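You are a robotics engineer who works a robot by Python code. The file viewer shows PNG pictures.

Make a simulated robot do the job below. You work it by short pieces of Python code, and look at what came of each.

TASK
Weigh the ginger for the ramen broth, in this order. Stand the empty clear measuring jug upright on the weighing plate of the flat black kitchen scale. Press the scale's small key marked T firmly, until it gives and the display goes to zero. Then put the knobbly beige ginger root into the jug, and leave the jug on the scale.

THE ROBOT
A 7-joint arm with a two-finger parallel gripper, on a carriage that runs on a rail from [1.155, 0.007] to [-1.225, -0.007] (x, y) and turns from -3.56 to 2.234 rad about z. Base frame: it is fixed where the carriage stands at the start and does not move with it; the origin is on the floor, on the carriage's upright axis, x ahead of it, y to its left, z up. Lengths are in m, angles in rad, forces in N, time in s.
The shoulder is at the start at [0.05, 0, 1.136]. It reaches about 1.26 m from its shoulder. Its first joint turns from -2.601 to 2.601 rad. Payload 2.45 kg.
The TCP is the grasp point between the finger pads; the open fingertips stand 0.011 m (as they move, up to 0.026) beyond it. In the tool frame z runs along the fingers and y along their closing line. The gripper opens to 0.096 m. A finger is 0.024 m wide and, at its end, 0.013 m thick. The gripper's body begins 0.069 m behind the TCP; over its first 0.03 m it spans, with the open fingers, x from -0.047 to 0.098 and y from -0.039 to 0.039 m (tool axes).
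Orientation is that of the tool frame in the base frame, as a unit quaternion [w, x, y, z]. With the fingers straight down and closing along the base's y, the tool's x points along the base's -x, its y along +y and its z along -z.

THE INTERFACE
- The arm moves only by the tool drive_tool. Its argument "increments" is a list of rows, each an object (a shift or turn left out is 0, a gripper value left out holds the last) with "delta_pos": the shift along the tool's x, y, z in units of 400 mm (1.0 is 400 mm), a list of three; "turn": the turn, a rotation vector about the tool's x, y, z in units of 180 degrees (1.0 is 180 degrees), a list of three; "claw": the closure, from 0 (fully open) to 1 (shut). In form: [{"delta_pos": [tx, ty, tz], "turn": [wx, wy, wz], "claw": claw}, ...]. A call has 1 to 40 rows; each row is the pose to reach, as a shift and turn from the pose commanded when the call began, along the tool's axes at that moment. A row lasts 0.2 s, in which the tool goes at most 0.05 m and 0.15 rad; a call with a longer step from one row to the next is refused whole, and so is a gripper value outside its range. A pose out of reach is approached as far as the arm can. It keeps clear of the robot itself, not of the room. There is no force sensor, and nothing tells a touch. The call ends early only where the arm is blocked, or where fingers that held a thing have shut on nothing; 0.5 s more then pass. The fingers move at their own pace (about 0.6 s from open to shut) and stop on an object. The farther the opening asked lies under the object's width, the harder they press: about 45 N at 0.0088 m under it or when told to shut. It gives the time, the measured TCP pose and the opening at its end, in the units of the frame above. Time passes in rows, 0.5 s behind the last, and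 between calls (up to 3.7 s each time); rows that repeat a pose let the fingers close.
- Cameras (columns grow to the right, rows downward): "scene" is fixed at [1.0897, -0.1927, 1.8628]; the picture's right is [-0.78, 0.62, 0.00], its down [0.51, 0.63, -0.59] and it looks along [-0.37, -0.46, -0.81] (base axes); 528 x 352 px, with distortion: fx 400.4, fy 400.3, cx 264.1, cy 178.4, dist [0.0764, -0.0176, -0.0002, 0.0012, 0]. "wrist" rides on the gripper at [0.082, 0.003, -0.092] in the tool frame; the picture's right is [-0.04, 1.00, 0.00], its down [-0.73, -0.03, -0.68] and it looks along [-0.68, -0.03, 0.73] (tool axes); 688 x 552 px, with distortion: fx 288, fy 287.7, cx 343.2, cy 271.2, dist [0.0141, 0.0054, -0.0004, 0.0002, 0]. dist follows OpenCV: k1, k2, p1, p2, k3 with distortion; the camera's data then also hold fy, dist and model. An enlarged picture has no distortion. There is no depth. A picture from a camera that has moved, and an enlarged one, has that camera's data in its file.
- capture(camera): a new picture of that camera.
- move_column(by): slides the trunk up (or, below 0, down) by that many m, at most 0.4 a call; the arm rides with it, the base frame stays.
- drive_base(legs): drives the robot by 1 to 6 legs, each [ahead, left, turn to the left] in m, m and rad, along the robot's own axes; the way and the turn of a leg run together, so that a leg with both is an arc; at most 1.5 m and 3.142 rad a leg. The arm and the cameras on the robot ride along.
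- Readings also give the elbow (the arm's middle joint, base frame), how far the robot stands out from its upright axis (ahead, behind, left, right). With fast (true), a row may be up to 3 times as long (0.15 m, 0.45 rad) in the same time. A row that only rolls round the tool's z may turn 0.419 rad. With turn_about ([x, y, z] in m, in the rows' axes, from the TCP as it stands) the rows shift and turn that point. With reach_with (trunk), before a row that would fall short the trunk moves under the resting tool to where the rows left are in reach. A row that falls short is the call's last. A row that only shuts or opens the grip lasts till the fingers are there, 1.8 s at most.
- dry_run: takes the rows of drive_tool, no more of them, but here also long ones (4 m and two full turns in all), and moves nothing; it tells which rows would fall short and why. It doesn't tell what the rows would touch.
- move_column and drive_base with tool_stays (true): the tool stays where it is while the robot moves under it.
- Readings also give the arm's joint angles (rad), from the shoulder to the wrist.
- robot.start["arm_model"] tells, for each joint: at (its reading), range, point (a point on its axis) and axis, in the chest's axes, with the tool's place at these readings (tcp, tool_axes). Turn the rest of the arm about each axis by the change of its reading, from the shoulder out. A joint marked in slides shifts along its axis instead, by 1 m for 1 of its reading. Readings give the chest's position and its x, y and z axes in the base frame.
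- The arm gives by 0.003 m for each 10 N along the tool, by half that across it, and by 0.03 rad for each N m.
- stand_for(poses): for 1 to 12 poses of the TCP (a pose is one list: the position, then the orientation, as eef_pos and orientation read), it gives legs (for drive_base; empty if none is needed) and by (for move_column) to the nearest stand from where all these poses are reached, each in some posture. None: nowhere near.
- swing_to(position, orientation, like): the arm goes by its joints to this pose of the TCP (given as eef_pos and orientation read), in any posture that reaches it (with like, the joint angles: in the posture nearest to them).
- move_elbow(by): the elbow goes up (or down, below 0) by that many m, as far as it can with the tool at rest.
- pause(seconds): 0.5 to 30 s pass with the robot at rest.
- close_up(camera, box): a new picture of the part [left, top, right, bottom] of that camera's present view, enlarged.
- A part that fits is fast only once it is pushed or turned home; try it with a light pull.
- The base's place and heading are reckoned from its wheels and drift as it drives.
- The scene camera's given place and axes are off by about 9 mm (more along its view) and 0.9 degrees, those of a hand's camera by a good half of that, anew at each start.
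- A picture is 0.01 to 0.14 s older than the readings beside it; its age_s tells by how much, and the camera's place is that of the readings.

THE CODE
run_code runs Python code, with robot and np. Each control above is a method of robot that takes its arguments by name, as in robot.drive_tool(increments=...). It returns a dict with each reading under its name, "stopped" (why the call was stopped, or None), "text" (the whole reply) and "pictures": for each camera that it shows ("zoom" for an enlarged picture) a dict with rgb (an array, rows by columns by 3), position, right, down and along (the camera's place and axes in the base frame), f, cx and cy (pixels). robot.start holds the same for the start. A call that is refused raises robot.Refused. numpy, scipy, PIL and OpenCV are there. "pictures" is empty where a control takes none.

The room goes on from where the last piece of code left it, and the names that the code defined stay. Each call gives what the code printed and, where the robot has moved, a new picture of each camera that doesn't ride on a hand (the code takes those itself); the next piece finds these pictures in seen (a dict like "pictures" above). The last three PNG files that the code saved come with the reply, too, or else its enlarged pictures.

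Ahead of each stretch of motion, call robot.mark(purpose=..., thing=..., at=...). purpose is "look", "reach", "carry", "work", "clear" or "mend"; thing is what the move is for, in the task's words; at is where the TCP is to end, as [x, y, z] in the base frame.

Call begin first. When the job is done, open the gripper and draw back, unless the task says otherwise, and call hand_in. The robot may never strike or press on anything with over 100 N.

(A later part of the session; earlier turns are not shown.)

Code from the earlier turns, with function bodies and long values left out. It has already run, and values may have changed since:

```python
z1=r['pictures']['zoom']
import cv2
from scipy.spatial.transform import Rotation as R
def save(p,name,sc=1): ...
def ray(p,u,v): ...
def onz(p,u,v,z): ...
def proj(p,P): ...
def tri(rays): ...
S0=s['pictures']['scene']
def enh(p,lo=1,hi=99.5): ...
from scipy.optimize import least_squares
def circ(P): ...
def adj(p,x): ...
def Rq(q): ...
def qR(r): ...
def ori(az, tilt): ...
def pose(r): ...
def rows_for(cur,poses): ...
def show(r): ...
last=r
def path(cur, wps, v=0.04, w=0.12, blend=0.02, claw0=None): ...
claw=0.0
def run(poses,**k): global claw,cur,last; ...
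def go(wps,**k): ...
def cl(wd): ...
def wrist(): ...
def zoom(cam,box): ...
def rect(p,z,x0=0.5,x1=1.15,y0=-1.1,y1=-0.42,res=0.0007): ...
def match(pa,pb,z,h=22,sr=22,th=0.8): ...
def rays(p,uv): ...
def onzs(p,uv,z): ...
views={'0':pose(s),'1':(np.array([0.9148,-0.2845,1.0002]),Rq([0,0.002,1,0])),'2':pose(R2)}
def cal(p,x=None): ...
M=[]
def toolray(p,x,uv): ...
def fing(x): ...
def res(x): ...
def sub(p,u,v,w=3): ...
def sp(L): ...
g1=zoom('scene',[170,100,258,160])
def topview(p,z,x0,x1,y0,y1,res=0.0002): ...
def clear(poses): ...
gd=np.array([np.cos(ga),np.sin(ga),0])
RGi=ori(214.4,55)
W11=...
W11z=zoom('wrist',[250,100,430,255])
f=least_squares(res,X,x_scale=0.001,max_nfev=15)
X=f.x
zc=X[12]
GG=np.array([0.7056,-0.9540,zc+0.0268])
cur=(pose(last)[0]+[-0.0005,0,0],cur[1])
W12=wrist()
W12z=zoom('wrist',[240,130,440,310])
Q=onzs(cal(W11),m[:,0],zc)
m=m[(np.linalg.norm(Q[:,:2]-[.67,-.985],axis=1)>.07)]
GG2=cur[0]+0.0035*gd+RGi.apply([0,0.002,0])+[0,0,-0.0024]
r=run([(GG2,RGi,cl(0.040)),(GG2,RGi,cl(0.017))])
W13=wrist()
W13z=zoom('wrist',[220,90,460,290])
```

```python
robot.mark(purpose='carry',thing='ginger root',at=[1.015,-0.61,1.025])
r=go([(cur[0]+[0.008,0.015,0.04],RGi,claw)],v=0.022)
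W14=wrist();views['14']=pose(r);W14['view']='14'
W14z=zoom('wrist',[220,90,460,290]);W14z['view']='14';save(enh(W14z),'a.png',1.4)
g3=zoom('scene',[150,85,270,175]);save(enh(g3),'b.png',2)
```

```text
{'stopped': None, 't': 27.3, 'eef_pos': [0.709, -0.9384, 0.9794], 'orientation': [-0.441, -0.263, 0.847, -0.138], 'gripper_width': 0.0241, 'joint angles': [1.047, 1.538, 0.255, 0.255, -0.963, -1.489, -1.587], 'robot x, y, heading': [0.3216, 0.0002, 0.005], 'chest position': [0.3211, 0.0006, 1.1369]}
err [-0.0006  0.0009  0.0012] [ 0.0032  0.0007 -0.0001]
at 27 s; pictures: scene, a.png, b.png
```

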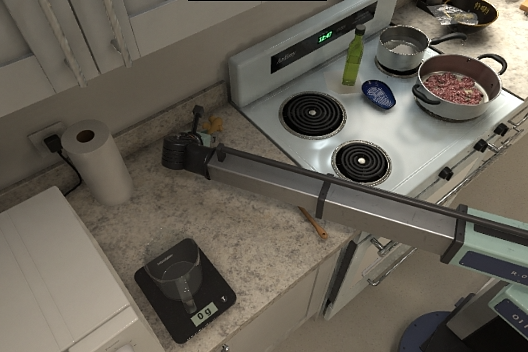

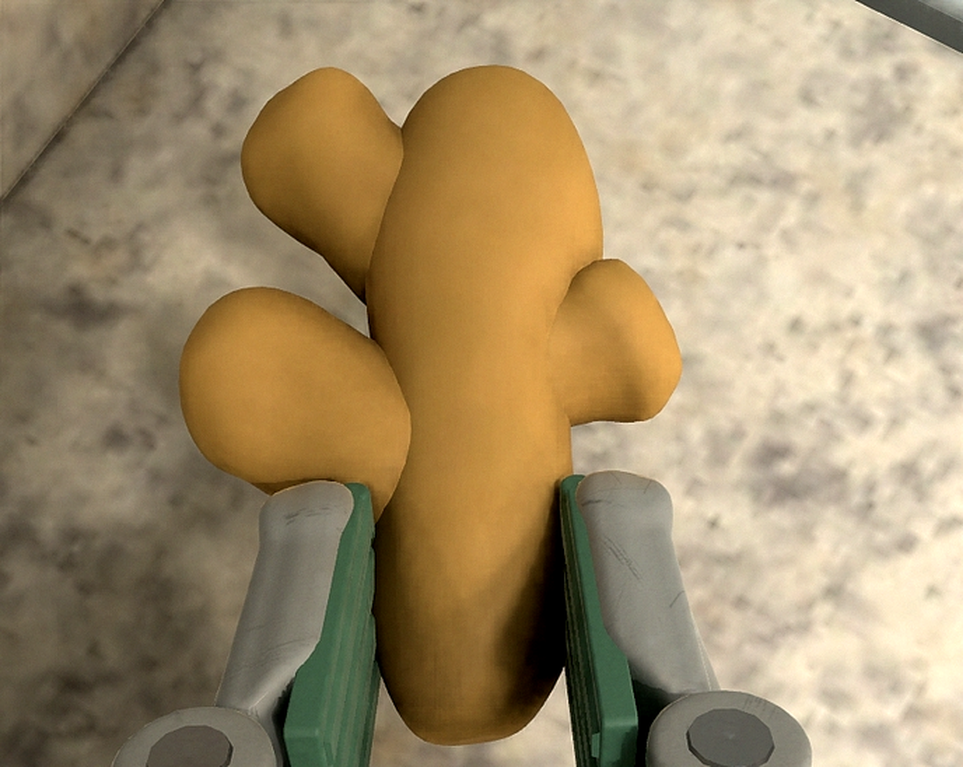

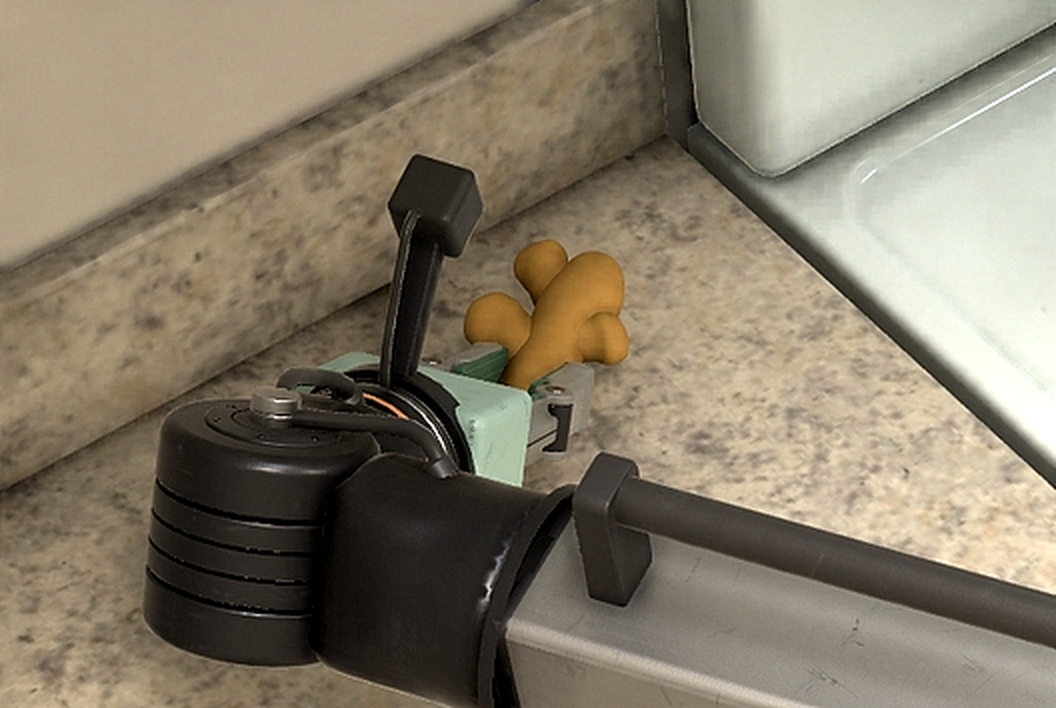

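```python
ol=np.array([(490,66),(550,92),(595,185),(640,275),(681,365),(660,415),(565,640),(530,725),(460,744),(400,725),(215,460),(180,380),(205,308),(241,160),(275,95),(328,68)])/1.4
P0,R0=views['13'];Q=onzs(cal(W13z),ol,zc+0.012);cen=Q.mean(0)
Qi=Q+(cen-Q)/np.linalg.norm(cen-Q,axis=1)[:,None]*0.006
GT=R0.inv().apply(np.r_[Q,Qi+[0,0,.011],Qi-[0,0,.011]]-P0);print(GT.min(0).round(3),GT.max(0).round(3))
RD=ori(222,0)
(cx_,cy_),rad=cv2.minEnclosingCircle((GT[:,:2]*1000).astype('f4'));print(cx_,cy_,rad)
ct=np.array([0.011,-0.004,0]);print('ginger radius about chosen centre',np.linalg.norm(GT[:,:2]-ct[:2],axis=1).max())
JP=np.array([1.008,-0.6175,X[13]]);RIM=X[13]+.144
D=JP-RD.apply(ct);over=D.copy();over[2]=RIM+GT[:,2].max()+0.012
ps=path(cur,[([0.76,-0.78,1.09],ori(217,35),claw),([0.875,-0.64,over[2]+0.02],ori(220,10),claw),(over+[-0.02,0,0.018],RD,claw),(over,RD,claw)],claw0=claw,blend=0.025,v=0.038,w=0.11)
c=clear(ps);print(c)
def cab(p,r_):
    W=p+r_.apply([0,0,-.2166]);return round(float(max(((W[1]+0.747)-(W[2]-1.45)*1.33)*0.6,1.35-W[2])-0.075),3)
cb_=[cab(p,r_) for p,r_,_ in ps];print(cb_)
gc=[round(float(min(np.hypot(max(0,np.linalg.norm(q[:2]-JP[:2])-.07),max(0,q[2]-RIM)) for q in p+r_.apply(GT))),3) for p,r_,_ in ps];print(gc)
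d=robot.dry_run(increments=rows_for(cur,ps))['text'];print(d)
if min(min(v) for v in c.values())>0.015 and min(cb_)>0.01 and min(gc)>0.01 and 'every row' in d:
    robot.mark(purpose='carry',thing='ginger root',at=[round(D[0],4),round(D[1],4),1.022])
    r=run(ps)
    W15=wrist();views['15']=pose(r);W15['view']='15';save(enh(W15),'w.png',1.8)
```

```text
[-0.021 -0.039  0.004] [0.047 0.028 0.088]
13.798974990844727 -7.480870246887207 35.562255859375
ginger radius about chosen centre 0.039710603171360694
{'jug': [0.106, 0.103, 0.105, 0.11, 0.122, 0.118, 0.116, 0.122, 0.123, 0.116, 0.107, 0.101, 0.091, 0.084, 0.081, 0.072, 0.065], 'handle': [0.216, 0.21, 0.206, 0.207, 0.209, 0.214, 0.217, 0.208, 0.205, 0.207, 0.195, 0.179, 0.156, 0.132, 0.112, 0.097, 0.088], 'roll': [0.087, 0.101, 0.121, 0.145, 0.172, 0.2, 0.214, 0.22, 0.229, 0.242, 0.257, 0.27, 0.274, 0.275, 0.277, 0.277, 0.273]}
[0.16, 0.135, 0.126, 0.116, 0.107, 0.098, 0.087, 0.076, 0.065, 0.055, 0.045, 0.038, 0.036, 0.037, 0.04, 0.048, 0.054]
[0.354, 0.331, 0.303, 0.276, 0.25, 0.224, 0.196, 0.167, 0.14, 0.12, 0.108, 0.091, 0.067, 0.039, 0.029, 0.019, 0.012]
every row is in reach
{'stopped': None, 't': 31.2, 'eef_pos': [1.0118, -0.6045, 1.1786], 'orientation': [-0.002, -0.359, 0.933, 0.0], 'gripper_width': 0.0241, 'joint angles': [0.756, 1.857, 0.23, 0.23, -0.002, -1.859, -1.494], 'robot x, y, heading': [0.3216, 0.0002, 0.005], 'chest position': [0.3212, 0.0007, 1.1369]}
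err [-0.0017  0.0027  0.0018] [-0.0014  0.0037 -0.0016]
at 31 s; pictures: scene, w.png
```

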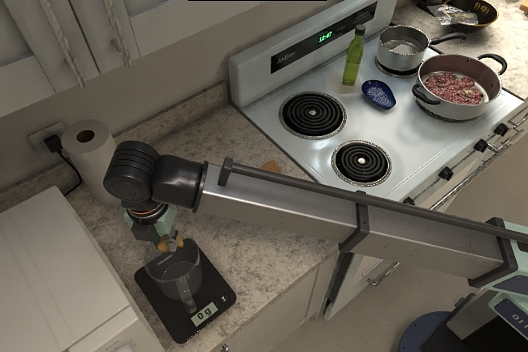

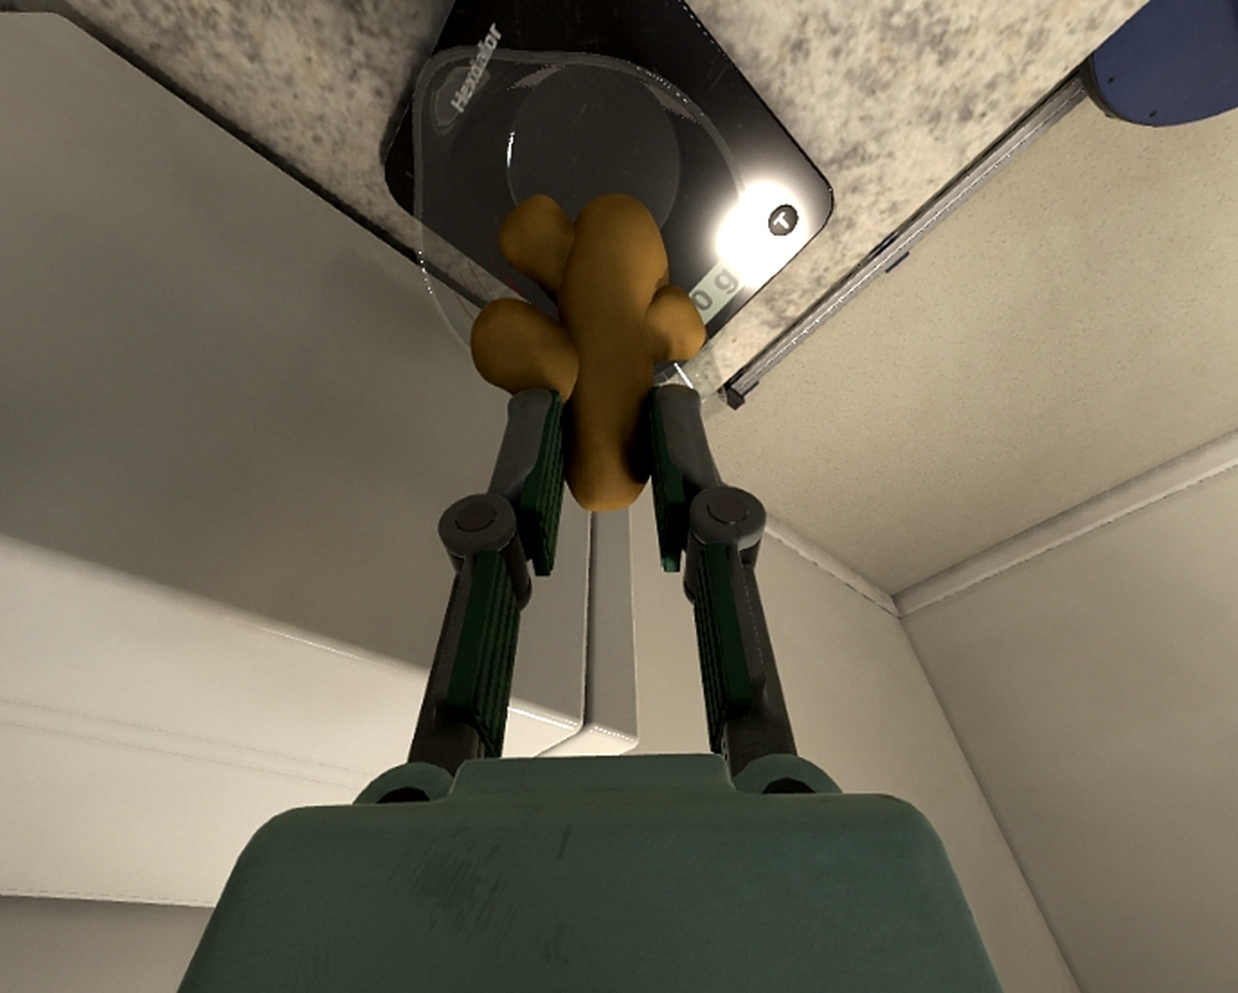

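```python
c_b=circ(onzs(cal(W15),np.array([(506,160),(520,105),(590,65),(660,100),(680,165),(665,220),(515,200)])/1.8,X[13]+.003))
c_t=circ(onzs(cal(W15),np.array([(417,250),(432,300),(465,350),(600,55),(660,73),(705,113),(742,185)])/1.8,RIM));print(c_b,c_t,onz(cal(W15),783/1.8,220/1.8,.935))
Jn=(c_b[0]+c_t[0]+JP[:2])/3;print(Jn)
assert np.linalg.norm(Jn-JP[:2])<0.005
JP[:2]=Jn;D=JP-RD.apply([0.012,-0.005,0]);D[2]=1.024
cur=(pose(last)[0]*0.7+cur[0]*0.3,cur[1]*R.from_rotvec([-0.0007,0.002,0]))
r=go([(D,RD,claw)],v=0.028)
W16=wrist();views['16']=pose(r);W16['view']='16';save(enh(W16),'w.png',1.8)
j16=zoom('scene',[110,215,260,345]);save(enh(j16),'a.png',2.2)
```

```text
(array([ 1.00686657, -0.62224421]), np.float64(0.04808023609947772)) (array([ 1.00615614, -0.62231581]), np.float64(0.05963837253357782)) [ 0.9531661  -0.52110336  0.935     ]
[ 1.00700757 -0.62068667]
{'stopped': None, 't': 33.3, 'eef_pos': [1.0138, -0.6105, 1.0246], 'orientation': [-0.002, -0.359, 0.933, 0.0], 'gripper_width': 0.0241, 'joint angles': [0.759, 1.688, 0.216, 0.216, -0.002, -1.689, -1.496], 'robot x, y, heading': [0.3216, 0.0002, 0.005], 'chest position': [0.3212, 0.0006, 1.1369]}
err [ 0.0012 -0.0016  0.0006] [-0.0014  0.0037 -0.0016]
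at 33 s; pictures: scene, w.png, a.png
```

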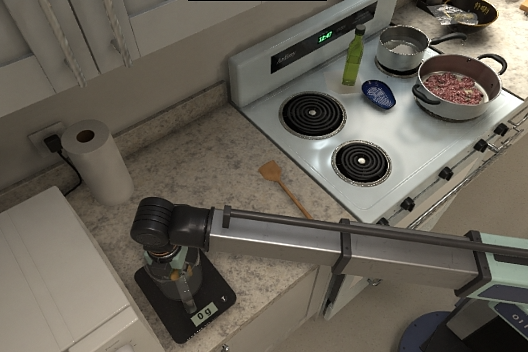

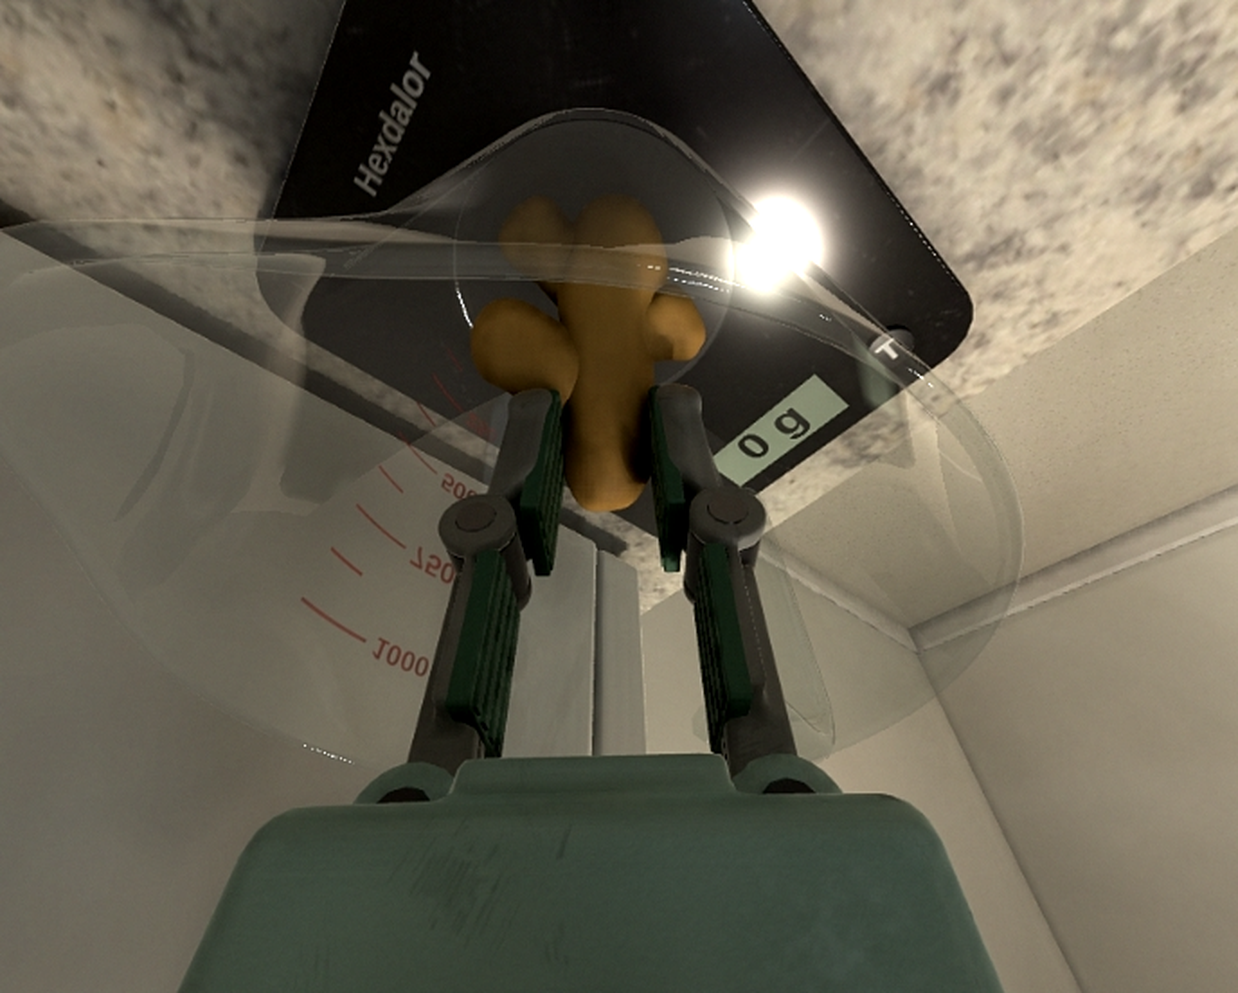

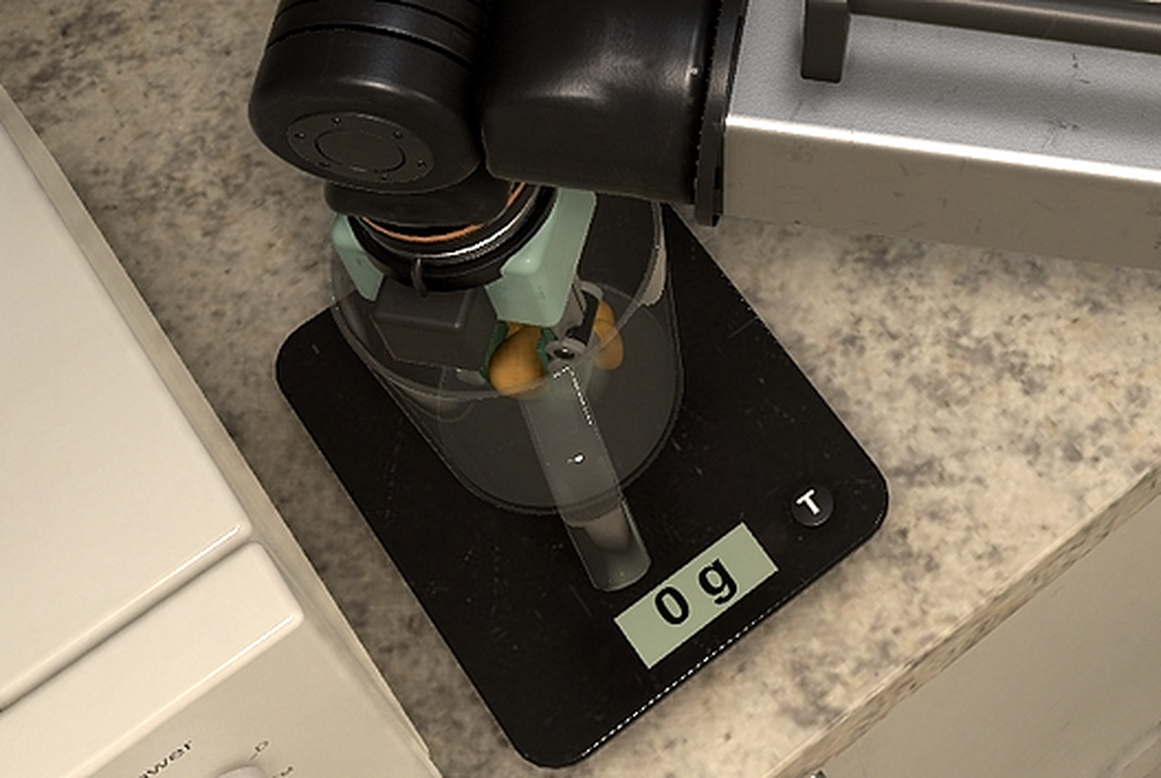

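```python
D2=cur[0]+[0,0,-0.0025]
robot.mark(purpose='clear',thing='ginger root',at=D2.round(4).tolist())
r=run([(D2,RD,claw),(D2,RD,cl(0.038))])
W17=wrist();save(enh(W17),'w.png',1.5)
j17=zoom('scene',[110,215,260,345]);save(enh(j17),'a.png',2)
```

```text
{'stopped': None, 't': 34.0, 'eef_pos': [1.0141, -0.6084, 1.022], 'orientation': [-0.002, -0.359, 0.933, 0.0], 'gripper_width': 0.038, 'joint angles': [0.759, 1.686, 0.216, 0.216, -0.002, -1.688, -1.496], 'robot x, y, heading': [0.3216, 0.0002, 0.005], 'chest position': [0.3211, 0.0007, 1.1369]}
err [0.0015 0.0005 0.0005] [-0.0014  0.0037 -0.0016]
at 34 s; pictures: scene, w.png, a.png
```

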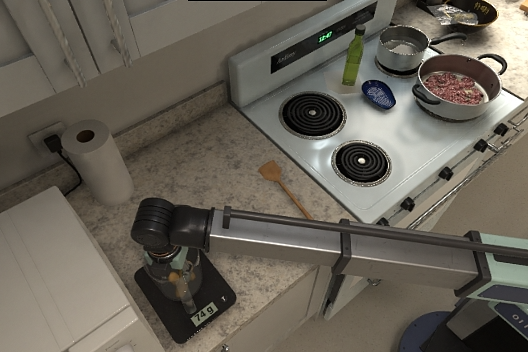

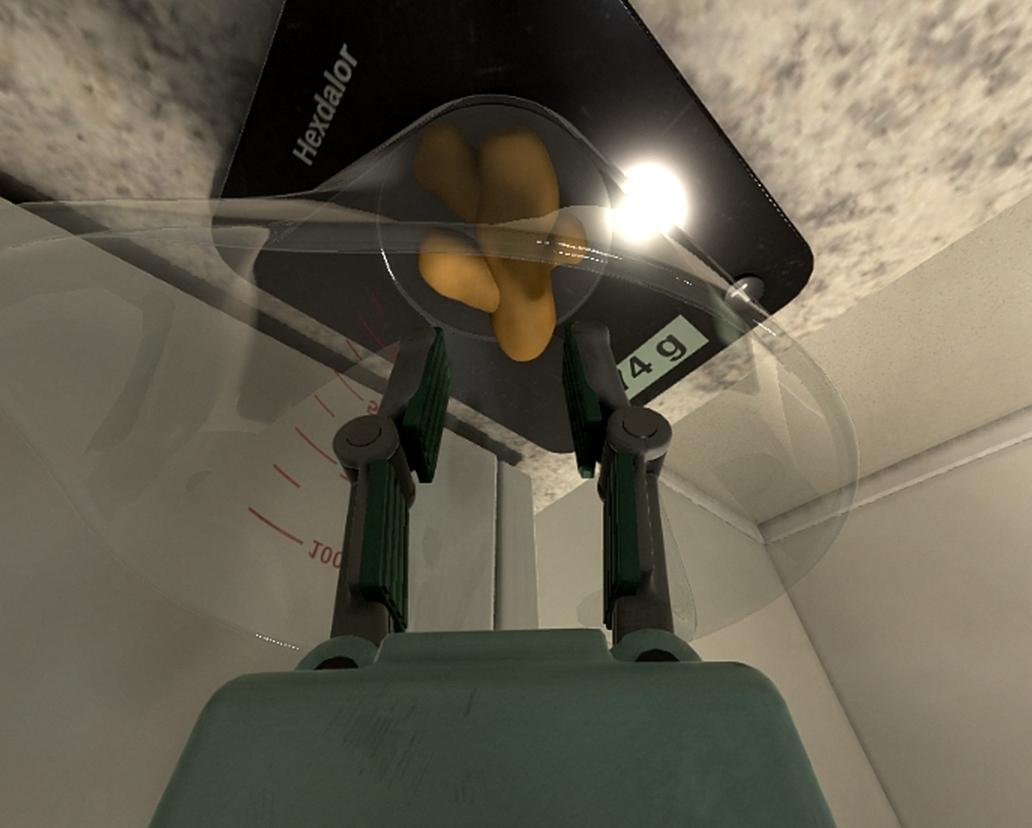

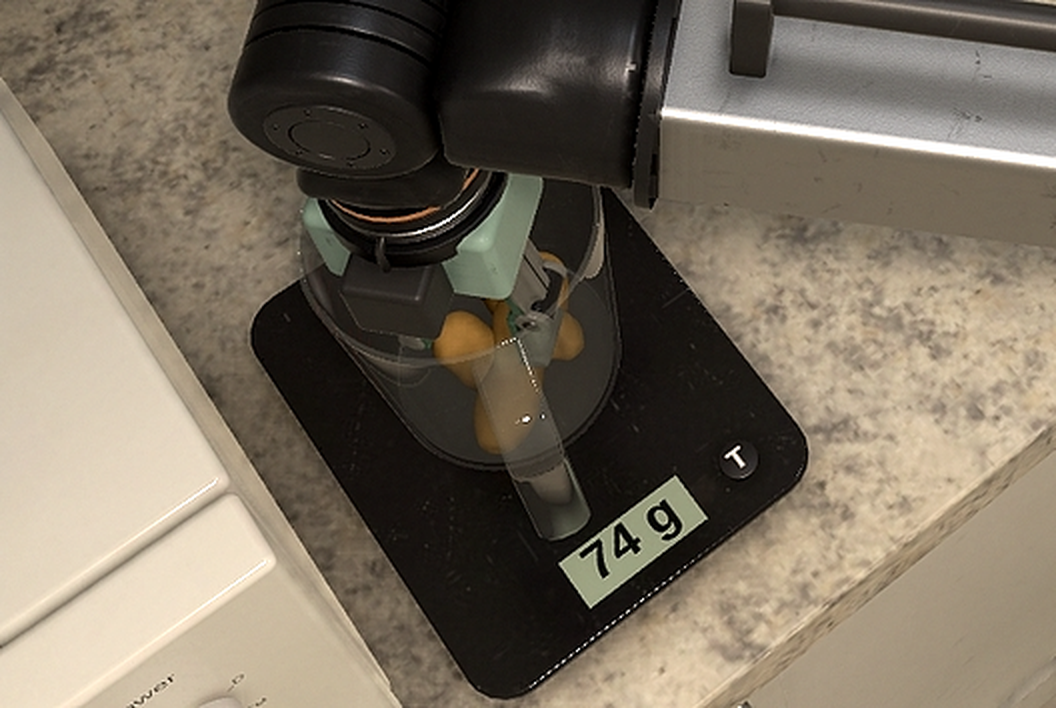

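```python
up=cur[0].copy();up[2]=1.155
end=np.array([0.89,-0.45,1.17])
robot.mark(purpose='clear',thing='clear measuring jug',at=end.tolist())
r=go([(up,RD,claw),(end,RD,0.0)],v=0.038,blend=0.015)
save(enh(zoom('scene',[110,215,260,345])),'a.png',2)
Sf=robot.capture(camera='scene')['pictures']['scene'];save(np.hstack([S0['rgb'],Sf['rgb']]),'b.png',1.5)
```

```text
{'stopped': None, 't': 36.7, 'eef_pos': [0.8889, -0.4507, 1.1703], 'orientation': [0.001, -0.36, 0.933, -0.001], 'gripper_width': 0.096, 'joint angles': [0.717, 1.922, 0.136, 0.136, 0.002, -1.918, -1.454], 'robot x, y, heading': [0.3216, 0.0002, 0.005], 'chest position': [0.3211, 0.0007, 1.1369]}
err [-0.0011 -0.0007  0.0003] [ 0.0026 -0.0012 -0.0035]
at 37 s; pictures: scene, a.png, b.png
```

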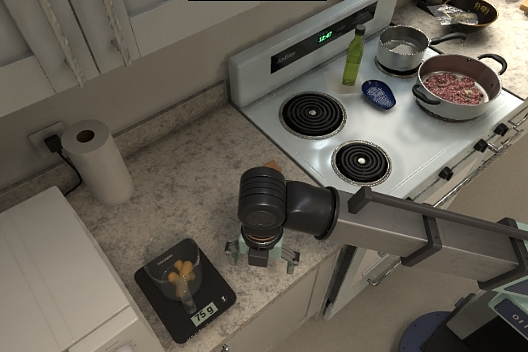

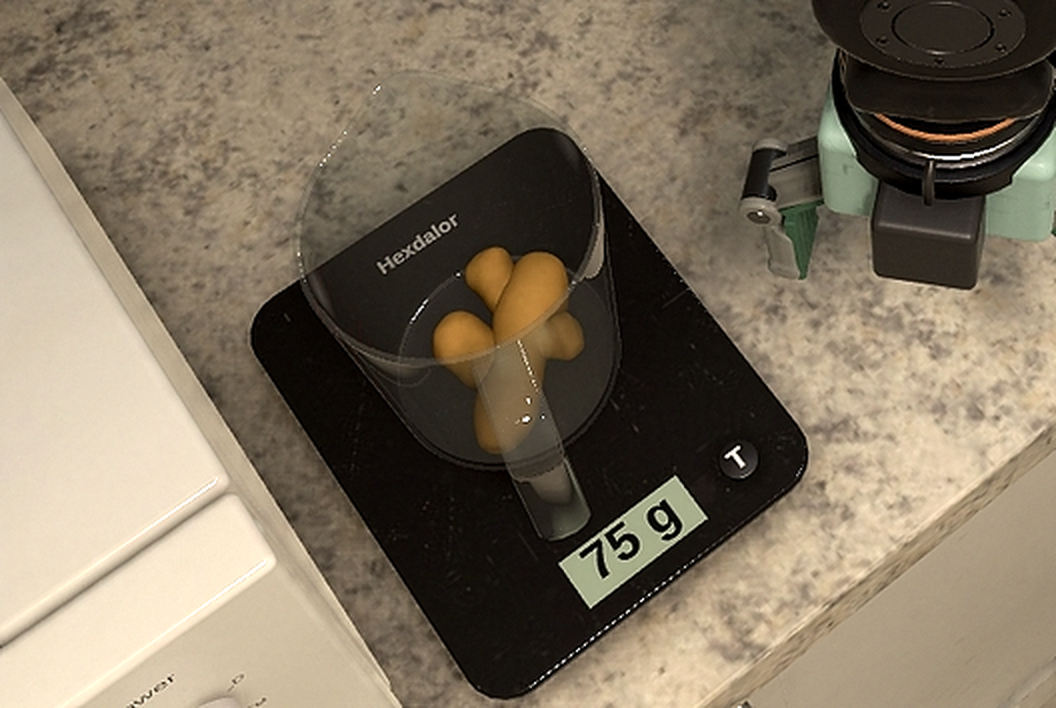

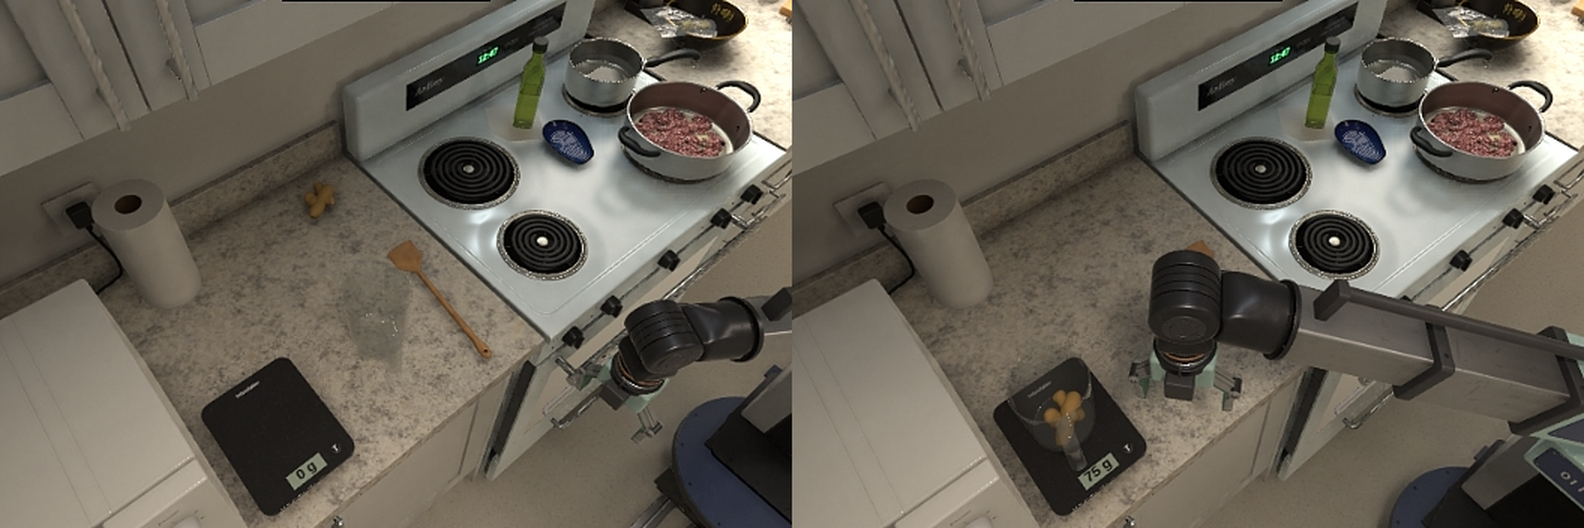

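Request:
hand_in()

```text
Handed in.
```

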